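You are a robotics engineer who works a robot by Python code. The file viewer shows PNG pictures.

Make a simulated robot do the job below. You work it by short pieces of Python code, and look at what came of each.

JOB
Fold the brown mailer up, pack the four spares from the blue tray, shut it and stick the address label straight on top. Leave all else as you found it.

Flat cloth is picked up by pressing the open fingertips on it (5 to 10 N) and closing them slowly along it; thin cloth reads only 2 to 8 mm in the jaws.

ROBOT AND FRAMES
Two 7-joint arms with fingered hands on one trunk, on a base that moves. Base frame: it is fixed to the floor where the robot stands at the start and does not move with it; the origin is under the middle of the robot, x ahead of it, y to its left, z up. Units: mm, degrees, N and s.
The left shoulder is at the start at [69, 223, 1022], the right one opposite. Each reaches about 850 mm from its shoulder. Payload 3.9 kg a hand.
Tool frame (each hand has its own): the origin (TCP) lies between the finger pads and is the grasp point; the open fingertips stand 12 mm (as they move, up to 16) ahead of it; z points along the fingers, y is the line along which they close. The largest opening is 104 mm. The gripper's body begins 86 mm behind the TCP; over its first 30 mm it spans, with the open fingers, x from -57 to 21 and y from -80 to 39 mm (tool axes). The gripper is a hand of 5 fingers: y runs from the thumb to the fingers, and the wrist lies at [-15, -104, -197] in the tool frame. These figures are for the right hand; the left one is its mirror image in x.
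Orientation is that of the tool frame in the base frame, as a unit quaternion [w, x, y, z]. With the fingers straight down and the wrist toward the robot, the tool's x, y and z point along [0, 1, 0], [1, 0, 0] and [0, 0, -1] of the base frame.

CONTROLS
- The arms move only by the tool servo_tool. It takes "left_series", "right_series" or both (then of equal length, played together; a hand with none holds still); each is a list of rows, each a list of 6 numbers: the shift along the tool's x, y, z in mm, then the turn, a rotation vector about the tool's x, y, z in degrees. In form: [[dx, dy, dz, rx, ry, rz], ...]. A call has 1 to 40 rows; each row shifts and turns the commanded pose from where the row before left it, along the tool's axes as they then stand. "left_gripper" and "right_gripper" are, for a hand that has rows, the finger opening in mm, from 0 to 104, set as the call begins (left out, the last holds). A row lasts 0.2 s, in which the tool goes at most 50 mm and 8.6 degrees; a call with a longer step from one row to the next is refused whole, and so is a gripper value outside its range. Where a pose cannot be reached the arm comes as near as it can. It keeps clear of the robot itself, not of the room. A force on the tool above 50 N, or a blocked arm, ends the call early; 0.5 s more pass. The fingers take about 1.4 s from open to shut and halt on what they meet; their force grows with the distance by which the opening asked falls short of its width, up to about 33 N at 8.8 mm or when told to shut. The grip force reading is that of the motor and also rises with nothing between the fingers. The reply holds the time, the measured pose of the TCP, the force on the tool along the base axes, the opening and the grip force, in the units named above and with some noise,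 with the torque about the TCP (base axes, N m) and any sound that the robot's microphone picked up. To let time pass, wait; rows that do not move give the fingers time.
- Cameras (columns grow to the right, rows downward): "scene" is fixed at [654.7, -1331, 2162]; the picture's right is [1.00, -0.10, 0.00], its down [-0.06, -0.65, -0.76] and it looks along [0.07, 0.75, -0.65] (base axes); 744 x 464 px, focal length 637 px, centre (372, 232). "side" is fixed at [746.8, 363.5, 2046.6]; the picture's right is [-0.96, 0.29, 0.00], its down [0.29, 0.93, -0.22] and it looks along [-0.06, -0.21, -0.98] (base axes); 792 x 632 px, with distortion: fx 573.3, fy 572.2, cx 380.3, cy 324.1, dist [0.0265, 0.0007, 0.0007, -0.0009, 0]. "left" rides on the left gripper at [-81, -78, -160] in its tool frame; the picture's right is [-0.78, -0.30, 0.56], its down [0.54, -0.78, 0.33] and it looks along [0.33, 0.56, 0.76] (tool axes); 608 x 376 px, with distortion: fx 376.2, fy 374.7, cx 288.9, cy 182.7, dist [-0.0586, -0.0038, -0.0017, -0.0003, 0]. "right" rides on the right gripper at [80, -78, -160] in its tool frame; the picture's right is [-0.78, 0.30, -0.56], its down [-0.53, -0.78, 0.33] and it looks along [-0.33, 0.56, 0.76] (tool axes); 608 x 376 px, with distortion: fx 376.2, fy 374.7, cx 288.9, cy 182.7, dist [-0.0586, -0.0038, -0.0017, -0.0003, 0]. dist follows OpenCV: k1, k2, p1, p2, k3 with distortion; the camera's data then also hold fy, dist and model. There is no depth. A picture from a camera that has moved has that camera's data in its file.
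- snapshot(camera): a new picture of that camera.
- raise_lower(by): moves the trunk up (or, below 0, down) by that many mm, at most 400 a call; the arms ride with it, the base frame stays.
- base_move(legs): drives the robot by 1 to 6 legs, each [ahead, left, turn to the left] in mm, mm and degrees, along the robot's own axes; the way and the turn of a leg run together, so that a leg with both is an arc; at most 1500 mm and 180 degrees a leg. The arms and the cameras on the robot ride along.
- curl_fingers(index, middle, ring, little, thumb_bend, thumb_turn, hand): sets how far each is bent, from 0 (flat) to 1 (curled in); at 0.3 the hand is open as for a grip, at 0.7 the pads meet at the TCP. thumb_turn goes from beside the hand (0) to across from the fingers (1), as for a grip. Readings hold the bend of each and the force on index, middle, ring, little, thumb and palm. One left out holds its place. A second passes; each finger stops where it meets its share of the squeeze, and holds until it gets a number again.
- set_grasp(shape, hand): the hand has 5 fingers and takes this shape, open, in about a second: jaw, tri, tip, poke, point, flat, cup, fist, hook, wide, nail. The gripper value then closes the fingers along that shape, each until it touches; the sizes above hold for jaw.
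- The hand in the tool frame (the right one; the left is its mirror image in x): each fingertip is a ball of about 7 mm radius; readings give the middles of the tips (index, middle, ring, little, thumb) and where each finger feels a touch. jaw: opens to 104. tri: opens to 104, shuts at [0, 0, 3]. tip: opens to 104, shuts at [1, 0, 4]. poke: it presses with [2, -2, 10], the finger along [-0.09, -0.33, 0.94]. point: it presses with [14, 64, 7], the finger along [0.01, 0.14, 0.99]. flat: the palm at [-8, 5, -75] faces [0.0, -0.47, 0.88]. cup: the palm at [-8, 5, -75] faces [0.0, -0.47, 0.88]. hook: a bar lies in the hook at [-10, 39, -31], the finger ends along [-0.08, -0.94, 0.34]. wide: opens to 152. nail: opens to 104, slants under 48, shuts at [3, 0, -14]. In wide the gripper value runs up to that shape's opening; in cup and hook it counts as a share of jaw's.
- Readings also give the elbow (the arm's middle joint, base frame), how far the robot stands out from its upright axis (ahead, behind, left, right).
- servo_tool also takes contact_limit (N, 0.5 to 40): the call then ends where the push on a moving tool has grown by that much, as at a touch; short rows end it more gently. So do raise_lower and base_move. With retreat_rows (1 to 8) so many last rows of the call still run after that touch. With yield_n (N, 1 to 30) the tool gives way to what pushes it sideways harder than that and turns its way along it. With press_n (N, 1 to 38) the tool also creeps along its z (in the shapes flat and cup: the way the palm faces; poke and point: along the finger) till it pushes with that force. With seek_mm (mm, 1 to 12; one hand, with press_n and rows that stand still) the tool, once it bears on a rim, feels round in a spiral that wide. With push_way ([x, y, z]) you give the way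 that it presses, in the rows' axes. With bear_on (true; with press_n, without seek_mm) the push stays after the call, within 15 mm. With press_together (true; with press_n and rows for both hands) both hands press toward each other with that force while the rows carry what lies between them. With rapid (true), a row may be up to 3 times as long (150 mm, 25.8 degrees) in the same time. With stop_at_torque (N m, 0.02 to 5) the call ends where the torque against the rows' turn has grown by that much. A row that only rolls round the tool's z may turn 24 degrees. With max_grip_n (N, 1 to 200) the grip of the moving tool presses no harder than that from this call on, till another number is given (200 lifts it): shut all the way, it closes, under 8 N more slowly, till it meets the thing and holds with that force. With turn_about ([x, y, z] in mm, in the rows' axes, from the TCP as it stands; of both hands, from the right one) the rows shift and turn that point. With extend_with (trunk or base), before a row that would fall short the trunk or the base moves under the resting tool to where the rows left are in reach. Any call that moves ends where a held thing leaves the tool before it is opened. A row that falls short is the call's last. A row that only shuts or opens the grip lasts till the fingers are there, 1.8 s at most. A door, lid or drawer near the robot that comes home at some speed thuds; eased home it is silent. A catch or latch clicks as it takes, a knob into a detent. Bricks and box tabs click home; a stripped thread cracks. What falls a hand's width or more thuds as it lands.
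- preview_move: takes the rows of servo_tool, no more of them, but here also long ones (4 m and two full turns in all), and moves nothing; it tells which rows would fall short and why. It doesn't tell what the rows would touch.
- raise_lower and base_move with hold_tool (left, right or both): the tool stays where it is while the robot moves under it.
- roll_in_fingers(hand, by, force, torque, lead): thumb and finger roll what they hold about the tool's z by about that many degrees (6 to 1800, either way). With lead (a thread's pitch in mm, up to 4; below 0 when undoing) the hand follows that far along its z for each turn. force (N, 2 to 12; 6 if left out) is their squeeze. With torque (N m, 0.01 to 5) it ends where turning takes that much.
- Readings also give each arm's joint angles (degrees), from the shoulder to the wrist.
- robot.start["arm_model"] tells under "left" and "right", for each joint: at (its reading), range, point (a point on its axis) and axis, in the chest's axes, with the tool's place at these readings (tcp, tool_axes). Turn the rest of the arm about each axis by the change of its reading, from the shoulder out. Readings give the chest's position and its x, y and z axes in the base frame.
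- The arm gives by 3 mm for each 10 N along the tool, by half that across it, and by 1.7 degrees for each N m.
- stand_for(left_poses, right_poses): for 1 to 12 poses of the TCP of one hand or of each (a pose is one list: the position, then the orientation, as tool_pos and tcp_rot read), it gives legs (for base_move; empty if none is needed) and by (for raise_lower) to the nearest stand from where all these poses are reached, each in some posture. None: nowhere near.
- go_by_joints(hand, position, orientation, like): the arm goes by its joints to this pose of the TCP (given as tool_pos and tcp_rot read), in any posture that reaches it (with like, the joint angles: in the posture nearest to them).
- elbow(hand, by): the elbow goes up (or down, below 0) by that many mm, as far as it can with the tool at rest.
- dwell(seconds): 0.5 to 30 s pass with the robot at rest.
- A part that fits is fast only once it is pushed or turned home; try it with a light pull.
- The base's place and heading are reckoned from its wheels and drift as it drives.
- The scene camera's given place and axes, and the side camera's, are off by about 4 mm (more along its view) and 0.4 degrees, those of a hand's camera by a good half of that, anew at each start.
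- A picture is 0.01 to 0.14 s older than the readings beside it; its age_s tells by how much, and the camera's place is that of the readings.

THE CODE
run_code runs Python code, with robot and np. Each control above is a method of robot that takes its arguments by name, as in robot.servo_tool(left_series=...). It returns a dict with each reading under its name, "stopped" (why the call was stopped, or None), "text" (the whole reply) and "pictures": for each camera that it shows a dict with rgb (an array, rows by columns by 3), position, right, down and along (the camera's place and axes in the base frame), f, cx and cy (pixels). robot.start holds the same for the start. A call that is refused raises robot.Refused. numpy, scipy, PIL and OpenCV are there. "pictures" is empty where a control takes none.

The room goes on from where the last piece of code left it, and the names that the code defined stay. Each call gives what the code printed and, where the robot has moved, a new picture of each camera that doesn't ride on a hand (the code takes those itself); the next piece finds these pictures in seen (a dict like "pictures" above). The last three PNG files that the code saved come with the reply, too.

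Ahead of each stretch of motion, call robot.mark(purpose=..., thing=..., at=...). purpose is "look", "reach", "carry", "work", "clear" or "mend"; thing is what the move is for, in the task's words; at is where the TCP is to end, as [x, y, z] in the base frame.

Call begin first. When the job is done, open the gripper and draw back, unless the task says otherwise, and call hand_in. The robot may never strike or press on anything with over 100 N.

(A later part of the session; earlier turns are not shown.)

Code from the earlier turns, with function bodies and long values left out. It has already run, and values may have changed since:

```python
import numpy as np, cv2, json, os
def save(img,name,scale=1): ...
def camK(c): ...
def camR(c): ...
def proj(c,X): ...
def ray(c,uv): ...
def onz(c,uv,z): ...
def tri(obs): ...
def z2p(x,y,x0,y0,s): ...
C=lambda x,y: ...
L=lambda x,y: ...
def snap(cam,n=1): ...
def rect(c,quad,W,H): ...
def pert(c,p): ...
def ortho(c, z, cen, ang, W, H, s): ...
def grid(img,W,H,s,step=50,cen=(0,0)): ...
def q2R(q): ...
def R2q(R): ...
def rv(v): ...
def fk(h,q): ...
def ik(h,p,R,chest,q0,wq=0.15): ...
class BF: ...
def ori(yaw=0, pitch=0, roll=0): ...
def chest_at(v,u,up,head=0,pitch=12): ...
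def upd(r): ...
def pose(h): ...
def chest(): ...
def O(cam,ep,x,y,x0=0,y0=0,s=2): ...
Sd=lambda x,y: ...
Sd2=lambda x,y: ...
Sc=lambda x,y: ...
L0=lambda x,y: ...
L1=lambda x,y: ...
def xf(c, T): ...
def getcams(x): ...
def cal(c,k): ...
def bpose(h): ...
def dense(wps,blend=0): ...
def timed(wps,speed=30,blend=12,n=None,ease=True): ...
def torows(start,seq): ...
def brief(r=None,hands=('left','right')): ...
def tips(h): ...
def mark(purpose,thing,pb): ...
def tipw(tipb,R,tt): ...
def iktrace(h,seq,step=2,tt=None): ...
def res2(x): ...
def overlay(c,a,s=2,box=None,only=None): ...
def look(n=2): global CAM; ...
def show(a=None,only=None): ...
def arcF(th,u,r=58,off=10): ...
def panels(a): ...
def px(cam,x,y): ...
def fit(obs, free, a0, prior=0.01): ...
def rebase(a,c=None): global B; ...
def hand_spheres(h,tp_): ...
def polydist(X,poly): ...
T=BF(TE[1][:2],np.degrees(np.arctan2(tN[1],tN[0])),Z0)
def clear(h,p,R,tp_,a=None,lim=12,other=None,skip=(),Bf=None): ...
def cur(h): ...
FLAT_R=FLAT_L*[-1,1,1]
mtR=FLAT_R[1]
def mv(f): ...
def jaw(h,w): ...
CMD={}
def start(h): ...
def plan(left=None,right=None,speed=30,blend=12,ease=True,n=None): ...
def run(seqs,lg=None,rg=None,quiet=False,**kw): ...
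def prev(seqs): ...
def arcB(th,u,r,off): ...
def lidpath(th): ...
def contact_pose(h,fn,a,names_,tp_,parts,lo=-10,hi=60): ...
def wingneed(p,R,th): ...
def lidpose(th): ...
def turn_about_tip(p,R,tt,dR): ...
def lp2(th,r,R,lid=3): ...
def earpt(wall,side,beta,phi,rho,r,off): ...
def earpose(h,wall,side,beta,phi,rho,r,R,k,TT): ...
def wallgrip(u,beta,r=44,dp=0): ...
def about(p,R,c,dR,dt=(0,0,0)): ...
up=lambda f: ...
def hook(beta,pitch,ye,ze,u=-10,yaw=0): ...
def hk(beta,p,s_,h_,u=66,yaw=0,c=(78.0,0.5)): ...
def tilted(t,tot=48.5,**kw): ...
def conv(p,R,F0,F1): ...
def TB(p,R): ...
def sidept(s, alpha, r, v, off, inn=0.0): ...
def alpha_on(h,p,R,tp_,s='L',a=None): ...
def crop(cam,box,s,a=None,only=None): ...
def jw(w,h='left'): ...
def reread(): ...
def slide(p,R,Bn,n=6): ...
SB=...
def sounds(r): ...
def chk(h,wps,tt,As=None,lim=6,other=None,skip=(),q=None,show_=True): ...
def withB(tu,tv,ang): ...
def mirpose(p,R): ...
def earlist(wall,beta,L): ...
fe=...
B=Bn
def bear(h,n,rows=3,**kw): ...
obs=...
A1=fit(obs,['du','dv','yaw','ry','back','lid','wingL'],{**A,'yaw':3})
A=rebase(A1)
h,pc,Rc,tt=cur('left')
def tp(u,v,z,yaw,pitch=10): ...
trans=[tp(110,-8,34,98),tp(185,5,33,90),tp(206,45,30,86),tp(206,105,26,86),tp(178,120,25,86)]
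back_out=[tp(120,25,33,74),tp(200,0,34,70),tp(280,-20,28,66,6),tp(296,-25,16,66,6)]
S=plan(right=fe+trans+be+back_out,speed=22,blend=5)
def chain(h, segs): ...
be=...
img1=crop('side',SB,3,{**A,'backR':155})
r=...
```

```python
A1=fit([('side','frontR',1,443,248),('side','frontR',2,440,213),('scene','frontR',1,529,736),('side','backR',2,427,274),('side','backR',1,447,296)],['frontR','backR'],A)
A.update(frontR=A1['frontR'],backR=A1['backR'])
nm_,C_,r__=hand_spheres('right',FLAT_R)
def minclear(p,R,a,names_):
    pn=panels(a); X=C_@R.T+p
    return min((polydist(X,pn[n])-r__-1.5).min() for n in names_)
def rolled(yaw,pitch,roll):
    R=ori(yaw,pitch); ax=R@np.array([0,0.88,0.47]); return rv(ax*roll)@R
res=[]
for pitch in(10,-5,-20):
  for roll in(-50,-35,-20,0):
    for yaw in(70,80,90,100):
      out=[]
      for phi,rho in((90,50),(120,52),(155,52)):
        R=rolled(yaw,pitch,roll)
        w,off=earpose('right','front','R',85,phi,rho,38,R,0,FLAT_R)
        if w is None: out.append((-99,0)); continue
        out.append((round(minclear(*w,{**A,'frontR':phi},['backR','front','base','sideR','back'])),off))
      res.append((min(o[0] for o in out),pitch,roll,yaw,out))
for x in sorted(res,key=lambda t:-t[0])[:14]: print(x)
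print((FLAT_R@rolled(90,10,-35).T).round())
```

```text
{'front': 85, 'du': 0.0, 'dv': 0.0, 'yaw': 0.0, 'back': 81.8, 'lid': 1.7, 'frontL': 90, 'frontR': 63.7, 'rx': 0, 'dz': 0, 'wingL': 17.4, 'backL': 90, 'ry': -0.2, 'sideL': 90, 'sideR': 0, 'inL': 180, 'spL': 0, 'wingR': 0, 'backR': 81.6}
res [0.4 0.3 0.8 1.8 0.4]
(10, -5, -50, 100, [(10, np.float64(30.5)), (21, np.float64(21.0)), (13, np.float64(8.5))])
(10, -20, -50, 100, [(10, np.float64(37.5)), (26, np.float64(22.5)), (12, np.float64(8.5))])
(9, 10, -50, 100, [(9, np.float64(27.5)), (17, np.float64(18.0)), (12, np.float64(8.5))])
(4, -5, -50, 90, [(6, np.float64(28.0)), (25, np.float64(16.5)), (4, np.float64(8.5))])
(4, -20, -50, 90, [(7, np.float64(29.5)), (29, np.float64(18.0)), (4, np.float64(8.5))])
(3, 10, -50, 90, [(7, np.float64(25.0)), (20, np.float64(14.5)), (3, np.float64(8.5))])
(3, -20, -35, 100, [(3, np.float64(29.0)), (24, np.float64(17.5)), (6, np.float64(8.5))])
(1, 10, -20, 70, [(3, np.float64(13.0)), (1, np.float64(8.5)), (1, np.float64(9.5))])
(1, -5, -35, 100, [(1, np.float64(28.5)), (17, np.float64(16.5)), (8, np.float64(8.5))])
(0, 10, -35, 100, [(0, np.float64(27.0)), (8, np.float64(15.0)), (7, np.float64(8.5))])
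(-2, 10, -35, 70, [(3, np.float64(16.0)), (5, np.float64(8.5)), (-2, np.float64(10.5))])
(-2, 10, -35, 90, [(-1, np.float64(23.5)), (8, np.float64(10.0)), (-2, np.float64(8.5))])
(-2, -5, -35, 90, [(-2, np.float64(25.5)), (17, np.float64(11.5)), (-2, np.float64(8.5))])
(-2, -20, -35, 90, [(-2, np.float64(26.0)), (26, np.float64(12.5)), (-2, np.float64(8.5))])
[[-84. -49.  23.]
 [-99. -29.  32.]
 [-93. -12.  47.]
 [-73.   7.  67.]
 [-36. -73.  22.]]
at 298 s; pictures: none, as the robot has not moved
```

```python
f2=[];f2a=[]
for phi,yaw,rho in[(56,86,50),(75,94,50),(92,100,50),(120,101,52),(140,101,53),(156,102,53)]:
    w,off=earpose('right','front','R',85,phi,rho,38,rolled(yaw,2,-50),0,FLAT_R); f2.append(w); f2a.append({**A,'frontR':phi}); print(phi,off,(FLAT_R@w[1].T+w[0]).round().astype(int).tolist())
inn0=tipw([215,-38,42],rolled(78,4,-34),mtR)
out2=[tipw([100,-22,46],rolled(101,2,-50),mtR),tipw([160,-22,46],rolled(94,2,-46),mtR),tipw([235,-24,36],rolled(78,4,-20),mtR),back_out[-2],back_out[-1]]
chk('right',[inn0]+f2+out2,FLAT_R,[A]+f2a+[{**A,'frontR':110}]+[{**A,'frontR':84}]*4,lim=12)
S={'right':chain('right',[([inn0]+f2,26,6),(out2,32,8)])}; print(len(S['right'])); prev(S)
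```

```text
56 37.5 [[174, -59, 40], [157, -43, 50], [161, -29, 69], [176, -15, 97], [224, -82, 40]]
75 31.0 [[158, -40, 41], [139, -26, 52], [140, -12, 71], [154, 5, 98], [210, -55, 42]]
92 28.5 [[142, -29, 42], [121, -17, 53], [121, -3, 72], [133, 15, 99], [195, -39, 43]]
120 20.0 [[106, -25, 43], [86, -13, 53], [86, 1, 72], [97, 18, 100], [160, -34, 43]]
140 11.0 [[81, -37, 42], [61, -26, 52], [61, -12, 71], [72, 6, 99], [135, -46, 42]]
156 8.5 [[70, -51, 40], [49, -39, 51], [49, -25, 70], [60, -7, 97], [124, -58, 41]]
0 [321 -32  20] q [ 49  71 -73 102 110 -34 -98] err 0 0 elb [ 559 -365  305] {}
1 [258  -6  41] q [  43   64  -62  105   98  -36 -106] err 0 0 elb [ 542 -346  270] {'ring_tip/frontR': 0, 'middle_tip/frontR': 5}
2 [234  25  43] q [  41   53  -52   95   99  -50 -116] err 0 0 elb [ 509 -317  231] {'ring_tip/frontR': 0, 'middle_tip/frontR': 0}
3 [211  44  44] q [  41   45  -47   88   98  -60 -121] err 0 0 elb [ 479 -293  209] {'middle_tip/frontR': 0, 'ring_tip/frontR': 4, 'ring_tip/backR': 9}
4 [174  49  44] q [  42   40  -47   88   93  -60 -118] err 0 0 elb [ 458 -278  198] {'middle_tip/frontR': 0, 'index_tip/frontR': 11}
5 [149  36  43] q [  41   39  -49   92   90  -58 -113] err 0 0 elb [ 453 -278  192] {'middle_tip/frontR': 0, 'index_tip/frontR': 2, 'middle/frontR': 8, 'index/frontR': 12}
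6 [136  24  42] q [  41   39  -50   94   88  -57 -111] err 0 0 elb [ 453 -280  191] {'index_tip/frontR': 0, 'middle_tip/frontR': 3, 'index/frontR': 5, 'middle/frontR': 7}
7 [188  40  37] q [  39   42  -45   89   93  -61 -120] err 0 0 elb [ 464 -291  193] {'middle_tip/frontR': -3, 'ring_tip/frontR': 3}
8 [257  25  34] q [  33   49  -39   92   95  -60 -115] err 0 0 elb [ 496 -327  203] {}
9 [340 -34   9] q [ 24  60 -34  94  97 -58 -85] err 0 0 elb [ 533 -376  229] {}
10 [370 -72  -3] q [ 16  63 -27  93 102 -59 -66] err 0 0 elb [ 542 -403  235] {}
11 [386 -77 -15] q [ 12  61 -22  90 102 -61 -70] err 0 0 elb [ 538 -411  225] {'middle_tip/table': 12}
37
every row is in reach
at 298 s; pictures: scene, side
```

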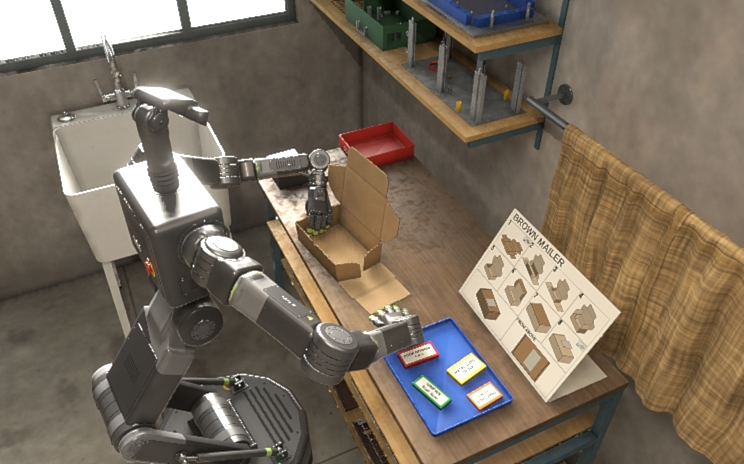

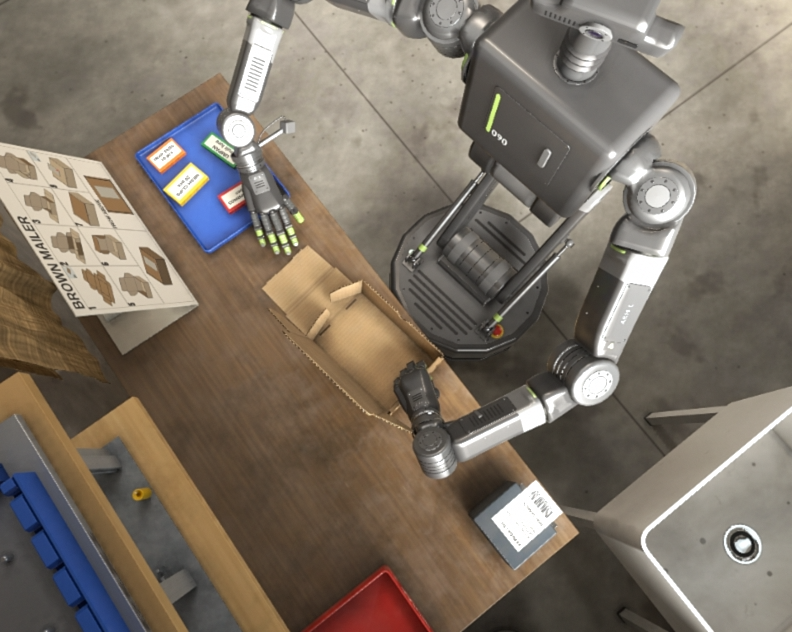

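```python
f2=[];f2a=[]
for phi,yaw,rho in[(56,86,42),(75,94,42),(92,100,41),(120,101,41),(140,101,43),(156,102,45)]:
    w,off=earpose('right','front','R',85,phi,rho,38,rolled(yaw,2,-50),0,FLAT_R); f2.append(w); f2a.append({**A,'frontR':phi}); print(phi,off,(FLAT_R@w[1].T+w[0]).round().astype(int).tolist()[:3],clear('right',*w,FLAT_R,f2a[-1],lim=10))
inn0=tipw([215,-46,42],rolled(78,4,-34),mtR)
out2=[tipw([100,-28,48],rolled(101,2,-50),mtR),tipw([160,-26,46],rolled(94,2,-46),mtR),tipw([235,-25,36],rolled(78,4,-20),mtR),back_out[-2],back_out[-1]]
mark('mend','right front corner flap',f2[-1][0])
r=run({'right':chain('right',[([inn0]+f2,28,6)])},quiet=True); brief(r,['right']); look(1); img1=crop('side',SB,3,{**A,'frontR':155})
if not r['stopped']:
    mark('reach','right side flap',back_out[-1][0])
    r=run({'right':chain('right',[(out2,34,8)])}); brief()
A['frontR']=84
look(2); show(A); save(img1,'c.png')
```

```text
56 38.0 [[170, -66, 39], [153, -50, 50], [157, -36, 68]] {'ring_tip/frontR': 0, 'middle_tip/frontR': 5}
75 33.0 [[158, -48, 41], [139, -34, 51], [140, -20, 70]] {'ring_tip/frontR': 0, 'middle_tip/frontR': 2}
92 28.5 [[142, -38, 42], [122, -26, 52], [122, -12, 71]] {'middle_tip/frontR': 0, 'ring_tip/frontR': 1}
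120 20.5 [[112, -34, 42], [92, -23, 53], [92, -9, 71]] {'middle_tip/frontR': 0, 'ring_tip/frontR': 9}
140 12.5 [[90, -43, 41], [69, -31, 52], [69, -17, 71]] {'middle_tip/frontR': 0, 'index_tip/frontR': 4, 'middle/frontR': 9}
156 8.5 [[77, -54, 40], [56, -43, 51], [56, -29, 70]] {'index_tip/frontR': 0, 'middle_tip/frontR': 2, 'index/frontR': 5, 'middle/frontR': 7}
  # left_touch: [[-5.8, 14.9, 3.4], [10.8, 10.4, 3.9], [29.5, 6.2, 5.2], -, [-0.9, 4.8, 2.3]]
  # right_touch: [-, [-7.0, 115.1, -18.9], -, -, -]
  # right joints allow a turn about the tool's z of: [200.0, -190.0]
  # stops so far: 1, the hardest at 52 N
right p [144.2  20.7  40.1] F [-0.   0.9  0.2] w 0.0 ff [0.0, 0.5, 0.1, 0.0, 0.1, 0.1] q [  70.   49.  -93.   95.  116.  -34. -119.]
right off aim by [ 2.8 -1.5  1.5]
  # left_touch: [[-5.9, 14.8, 3.1], [10.3, 10.9, 4.1], [30.3, 6.5, 5.4], -, [-0.8, 4.6, 2.2]]
  # right joints allow a turn about the tool's z of: [20.0, -130.0]
  # stops so far: 1, the hardest at 52 N
right p [388.8 -78.8 -13.1] F [-0.8  0.1  0.3] w 0.0 ff [0.1, 0.0, 0.0, 0.1, 0.0, 0.2] q [ 64.  75. -95.  90. 135. -41. -85.]
left p [-122.9  -31.8   12.5] F [-2.8 -2.5 22.5] w 8.6 ff [11.3, 5.2, 14.4, 0.0, 19.4, 10.0] q [  50.   26.  -45.   60.   96. -101.  -79.]
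right p [388.8 -78.8 -13.1] F [-0.8  0.1  0.3] w 0.0 ff [0.1, 0.0, 0.0, 0.1, 0.0, 0.2] q [ 64.  75. -95.  90. 135. -41. -85.]
at 307 s; pictures: scene, side, a.png, b.png, c.png
```

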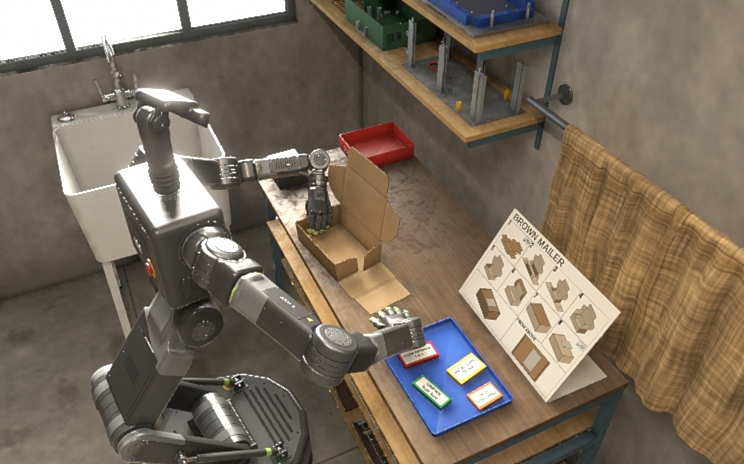

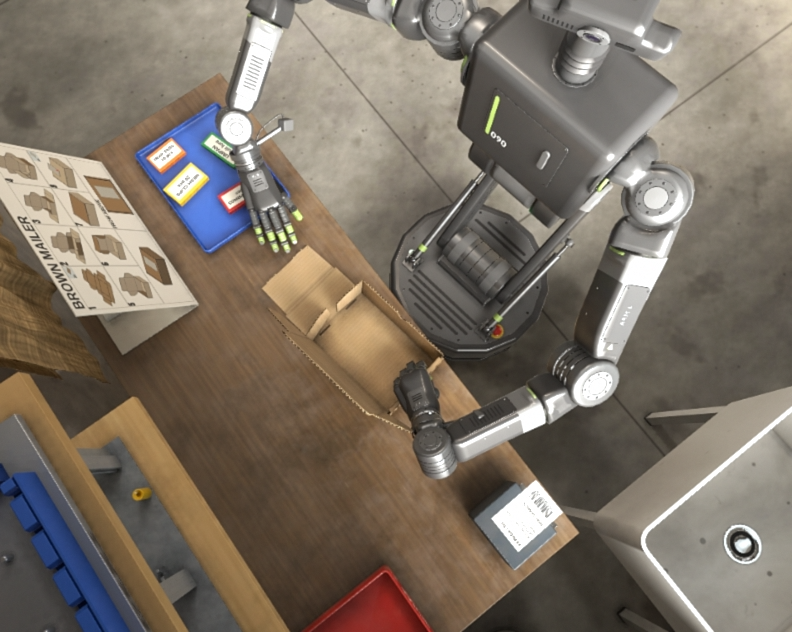

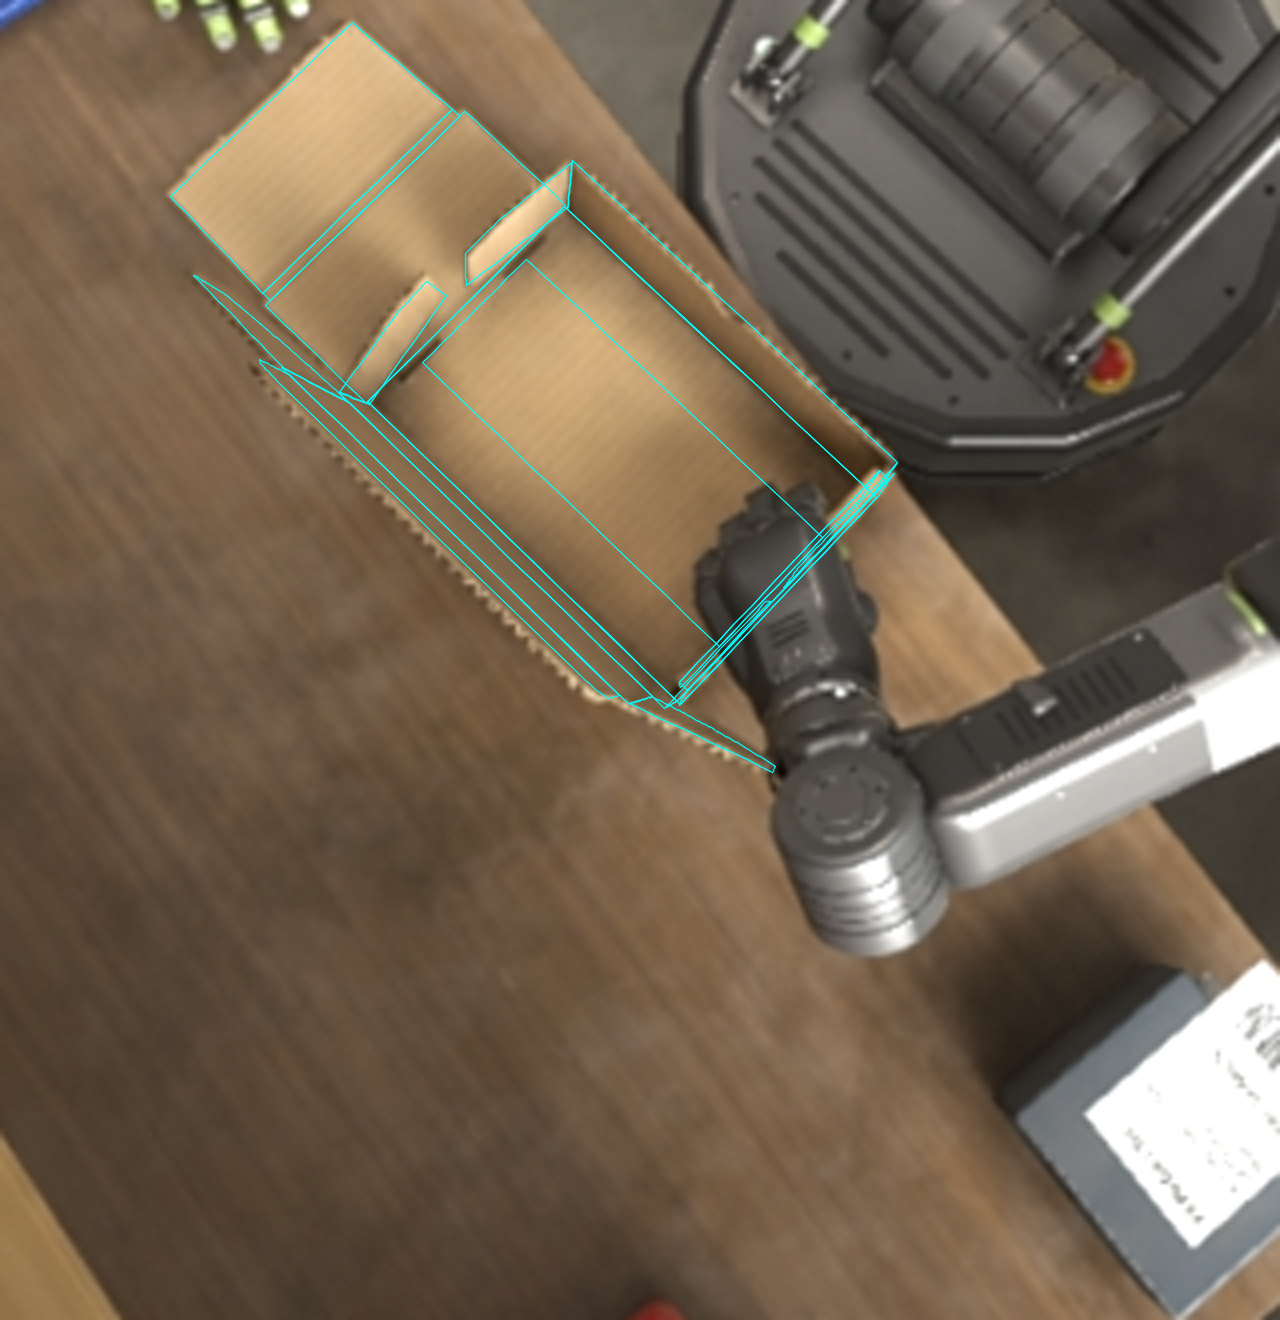

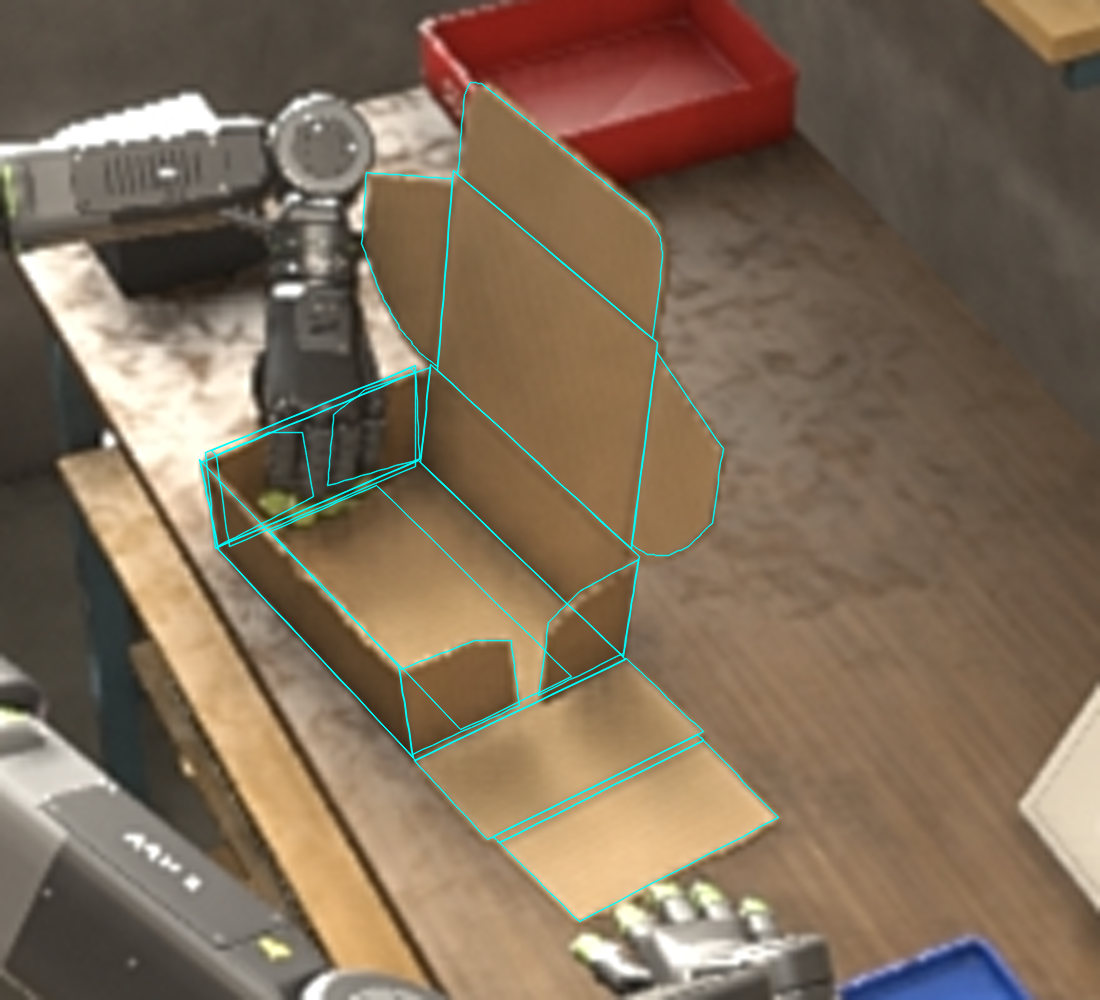

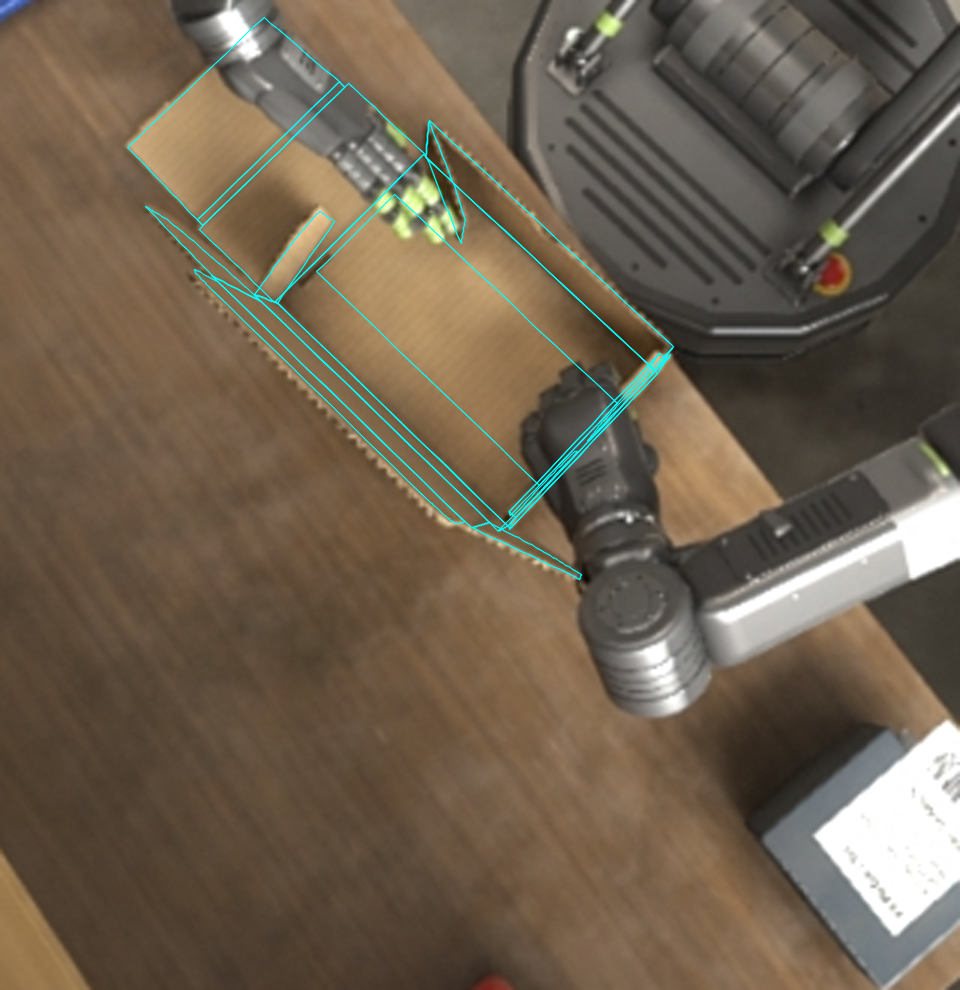

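```python
CMD.pop('left',None)
pL0,RL0=bpose('left')
def tipL(deg): return about(pL0,RL0,[-119,0,-3],rv([0,-deg,0]))
seq=[tipL(d) for d in(0.8,2.4,4.4,6.2,7.3,7.5)]
mark('work','tip the mailer to get under its right side flap',seq[-1][0])
r=run({'left':seq},press_n=20,push_way=list(RL0.T@np.array([0,0,-1.])),bear_on=True); print(sounds(r))
def tipped(deg,**k): return {**A,'ry':-deg,'du':-119*(1-np.cos(np.radians(deg))),'dz':119*np.sin(np.radians(deg)),**k}
look(2); show(tipped(7.5))
```

```text
# left_touch: [[-5.5, 16.1, 3.3], [8.8, 10.1, 2.9], [30.2, 5.2, 4.2], -, [-1.4, 3.5, 1.8]]
  # left joints allow a turn about the tool's z of: [40.0, -260.0]
  # stops so far: 1, the hardest at 52 N
left p [-123.9  -31.5   11. ] F [ 0.6 -0.5 20.7] w 8.6 ff [12.2, 4.8, 13.2, 0.1, 18.6, 9.5] q [  48.   26.  -42.   58.   99. -102.  -84.]
[]
at 308 s; pictures: scene, side, a.png, b.png, c.png
```

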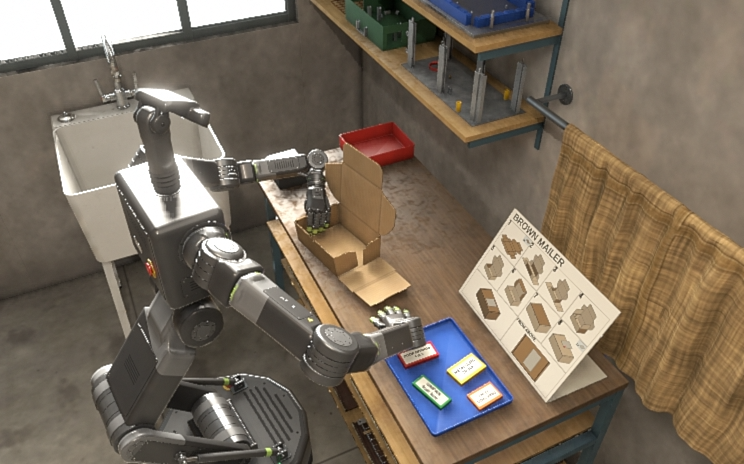

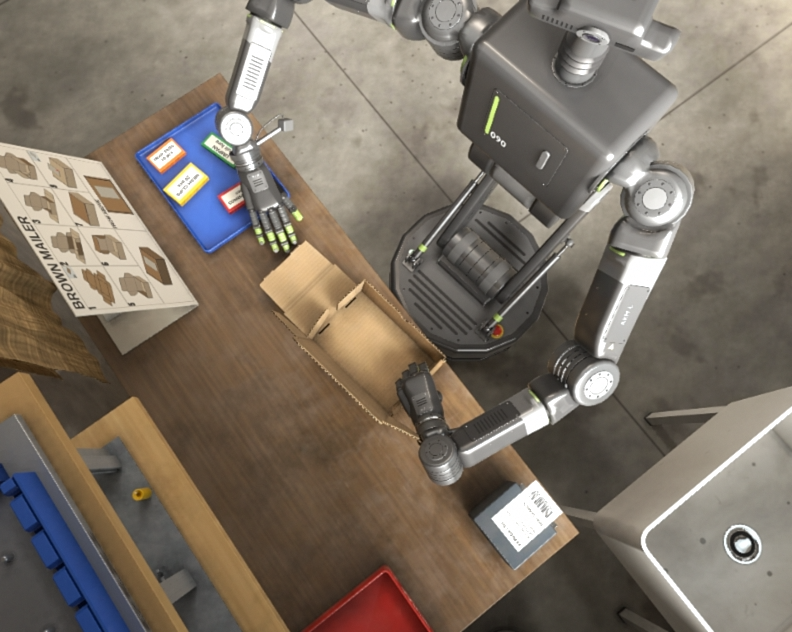

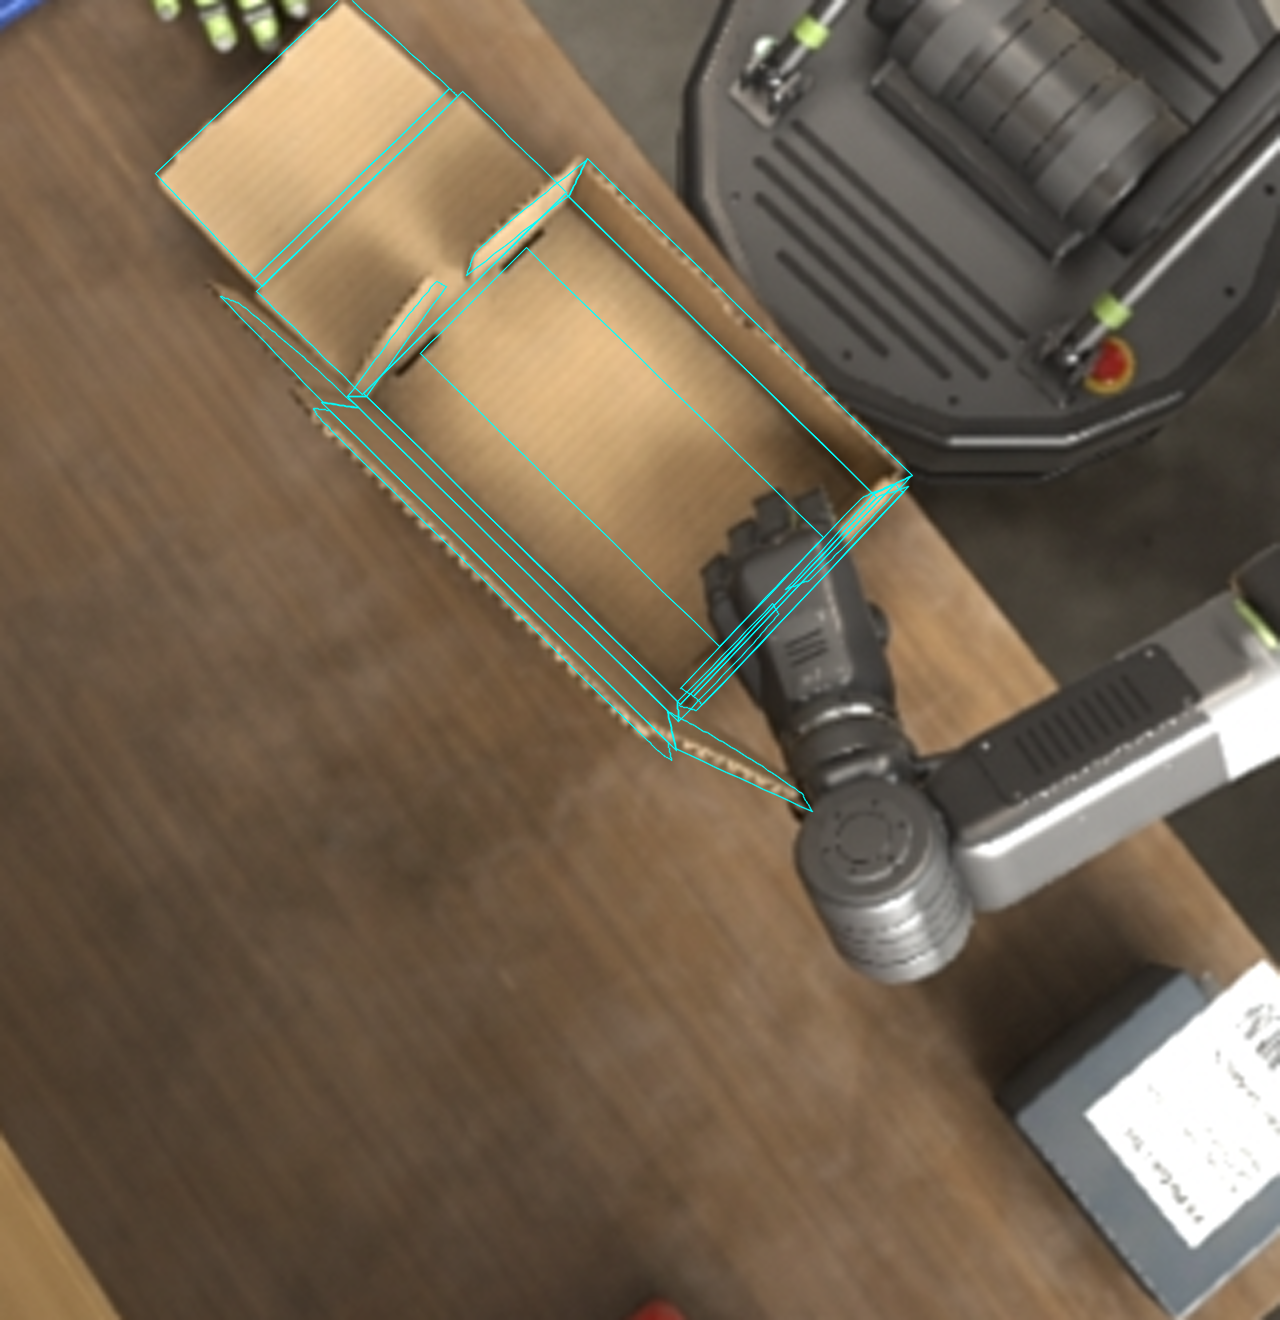

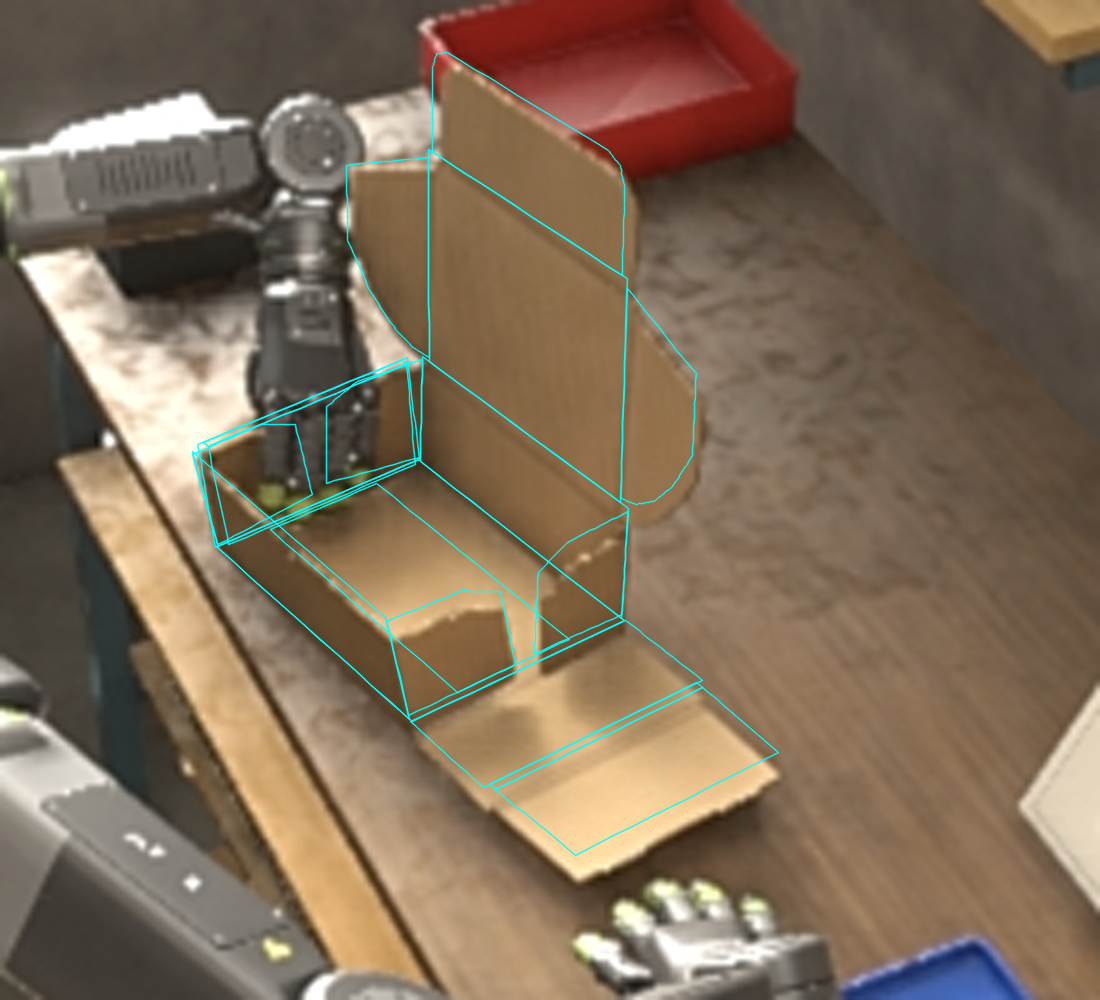

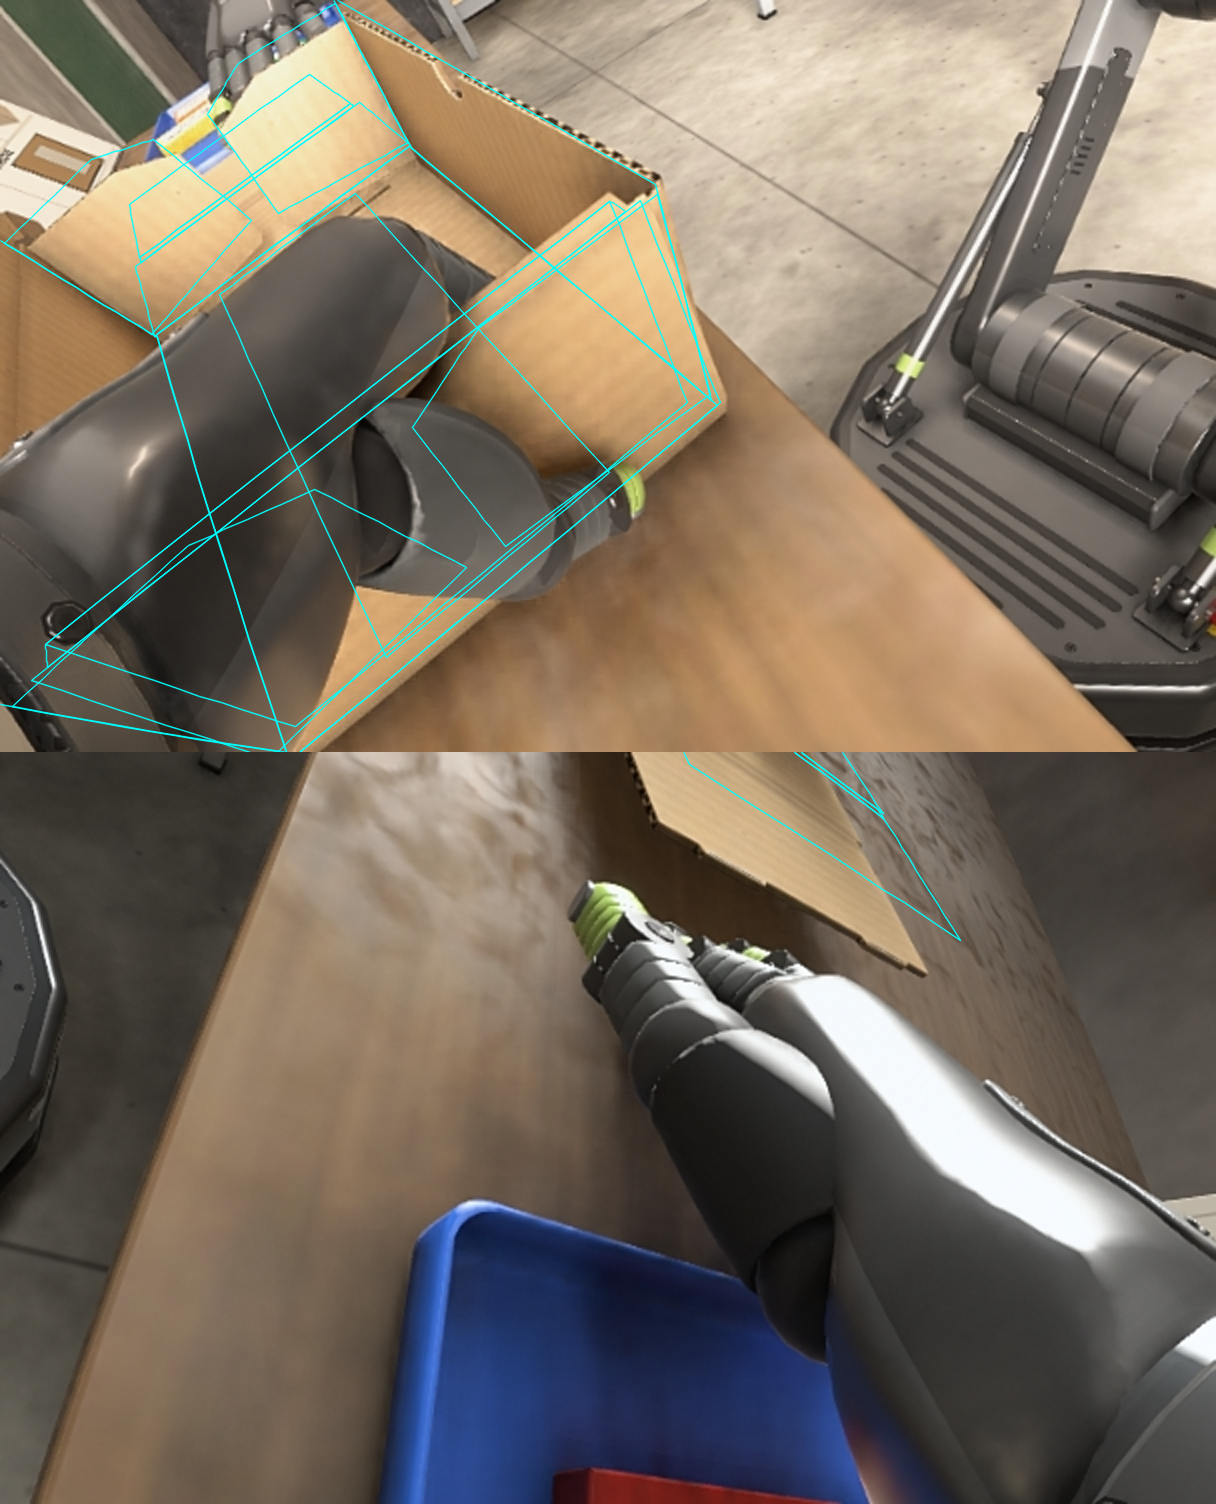

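```python
obs=[('side','inR',1,346,4),('side','inR',2,158,177),('scene','inR',1,578,879),('scene','inR',2,779,775),('right','inR',1,657,822),('right','inR',2,926,973),('scene','frontR',4,392,638),('scene','backR',4,626,534)]
A1=fit(obs,['ry','dz','sideR','du','dv'],tipped(5))
print(panels(A1)['inR'].round())
def flat_at(u,v,z,yaw,pitch): return tipw([u,v,z],ori(yaw,pitch),mtR)
under=[flat_at(290,-25,11.5,67,9),flat_at(258,-25,11.5,69,11)]
raise_=[(14,136,-25,71,14),(30,133,-24,74,19),(44,135,-23,78,22),(58,138,-22,81,23),(72,140,-22,84,24)]
rs=[tipw(sidept('R',a_,r_,v_,9),ori(y_,p_),mtR) for a_,r_,v_,y_,p_ in raise_]
chk('right',under+rs,FLAT_R,[A1,A1]+[{**A,'sideR':x[0]} for x in raise_],lim=10)
print([alpha_on('right',*w,FLAT_R,'R') for w in rs])
```

```text
{'front': 85, 'du': 4.3, 'dv': 2.3, 'yaw': 0.0, 'back': 81.8, 'lid': 1.7, 'frontL': 90, 'frontR': 84, 'rx': 0, 'dz': -10.5, 'wingL': 17.4, 'backL': 90, 'ry': -11.9, 'sideL': 90, 'sideR': -4.3, 'inL': 180, 'spL': 0, 'wingR': 0, 'backR': 81.6}
res [1.4 1.5 1.  0.9 1.  0.3 0.8 0.7]
[[203. -71.  25.]
 [279. -68.  35.]
 [279.  73.  35.]
 [203.  76.  25.]]
0 [379 -75 -24] q [ 37  72 -63  88 127 -46 -83] err 0 0 elb [ 560 -381  287] {'middle_tip/table': 7}
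1 [348 -71 -28] q [ 24  65 -44  89 116 -51 -78] err 0 0 elb [ 546 -387  246] {'index/inR': -3, 'middle/inR': -2, 'index_tip/inR': -2, 'middle_tip/inR': -1, 'ring/inR': 2, 'ring_tip/inR': 3}
2 [341 -68 -21] q [ 17  59 -30  88 111 -59 -79] err 0 0 elb [ 530 -394  213] {'index/inR': -9, 'index_tip/inR': -9, 'middle/inR': -8, 'middle_tip/inR': -8, 'ring_tip/inR': -2, 'ring/inR': 0}
3 [324 -61   6] q [ 16  54 -21  87 110 -67 -79] err 0 0 elb [ 515 -391  191] {'middle/inR': 0, 'middle_tip/inR': 0, 'index/inR': 1, 'index_tip/inR': 1, 'ring_tip/inR': 6, 'ring/inR': 6}
4 [308 -53  29] q [ 19  51 -19  86 110 -73 -79] err 0 0 elb [ 505 -375  184] {'middle_tip/inR': 1, 'index_tip/inR': 4, 'middle/inR': 6}
5 [285 -47  53] q [ 23  50 -22  88 110 -75 -76] err 0 0 elb [ 501 -360  185] {'middle_tip/inR': 1, 'index_tip/inR': 6}
6 [257 -42  69] q [ 27  48 -25  89 110 -75 -74] err 0 0 elb [ 494 -342  186] {'middle_tip/inR': 1, 'index_tip/inR': 9}
[(np.float64(17.0), 'index'), (np.float64(30.0), 'middle'), (np.float64(43.0), 'middle_tip'), (np.float64(57.0), 'middle_tip'), (np.float64(71.0), 'middle_tip')]
at 308 s; pictures: none, as the robot has not moved
```

```python
CMD.pop('left',None)
pl,Rl=bpose('left')
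S1=chain('right',[(under+rs,20,6)]); n=len(S1); print(n)
zs=np.array([(p+R@mtR)[2] for p,R in S1]); k0=int(np.argmax((zs>15)&(np.arange(n)>2))); print(zs.round(),k0)
ff_=np.clip((np.arange(n)-k0+1)/5,0,1)
SL=[about(pl,Rl,[-119,0,-3],rv([0,7.3*(3*f*f-2*f**3),0])) for f in ff_]
mark('work','right side wall up',rs[-1][0])
r=run({'right':S1,'left':SL}); print(sounds(r))
A['sideR']=71
look(2); show(A)
```

```text
12
[ 15.  12.  12.  20.  38.  58.  76.  93. 107. 119. 127. 130.] 3
right off aim by [-2.6  0.5 -2. ]
  # left_touch: [[-5.7, 15.0, 2.9], [9.7, 10.0, 3.5], [29.7, 6.0, 4.9], -, [-1.7, 3.7, 2.1]]
  # right_touch: [-, [-7.2, 113.8, -17.8], -, -, -]
  # left joints allow a turn about the tool's z of: [40.0, -250.0]
  # right joints allow a turn about the tool's z of: [40.0, -120.0]
  # stops so far: 1, the hardest at 52 N
right p [254.  -41.9  67.3] F [0.  0.7 0.2] w 0.0 ff [0.0, 0.9, 0.1, 0.0, 0.1, 0.0] q [ 65.  63. -86.  89. 146. -53. -93.]
left p [-122.5  -31.3   11.6] F [-3.2 -0.1 21.7] w 8.6 ff [11.0, 4.9, 14.6, 0.0, 19.5, 9.1] q [  50.   26.  -45.   60.   95. -102.  -79.]
[]
at 311 s; pictures: scene, side, a.png, b.png, c.png
```

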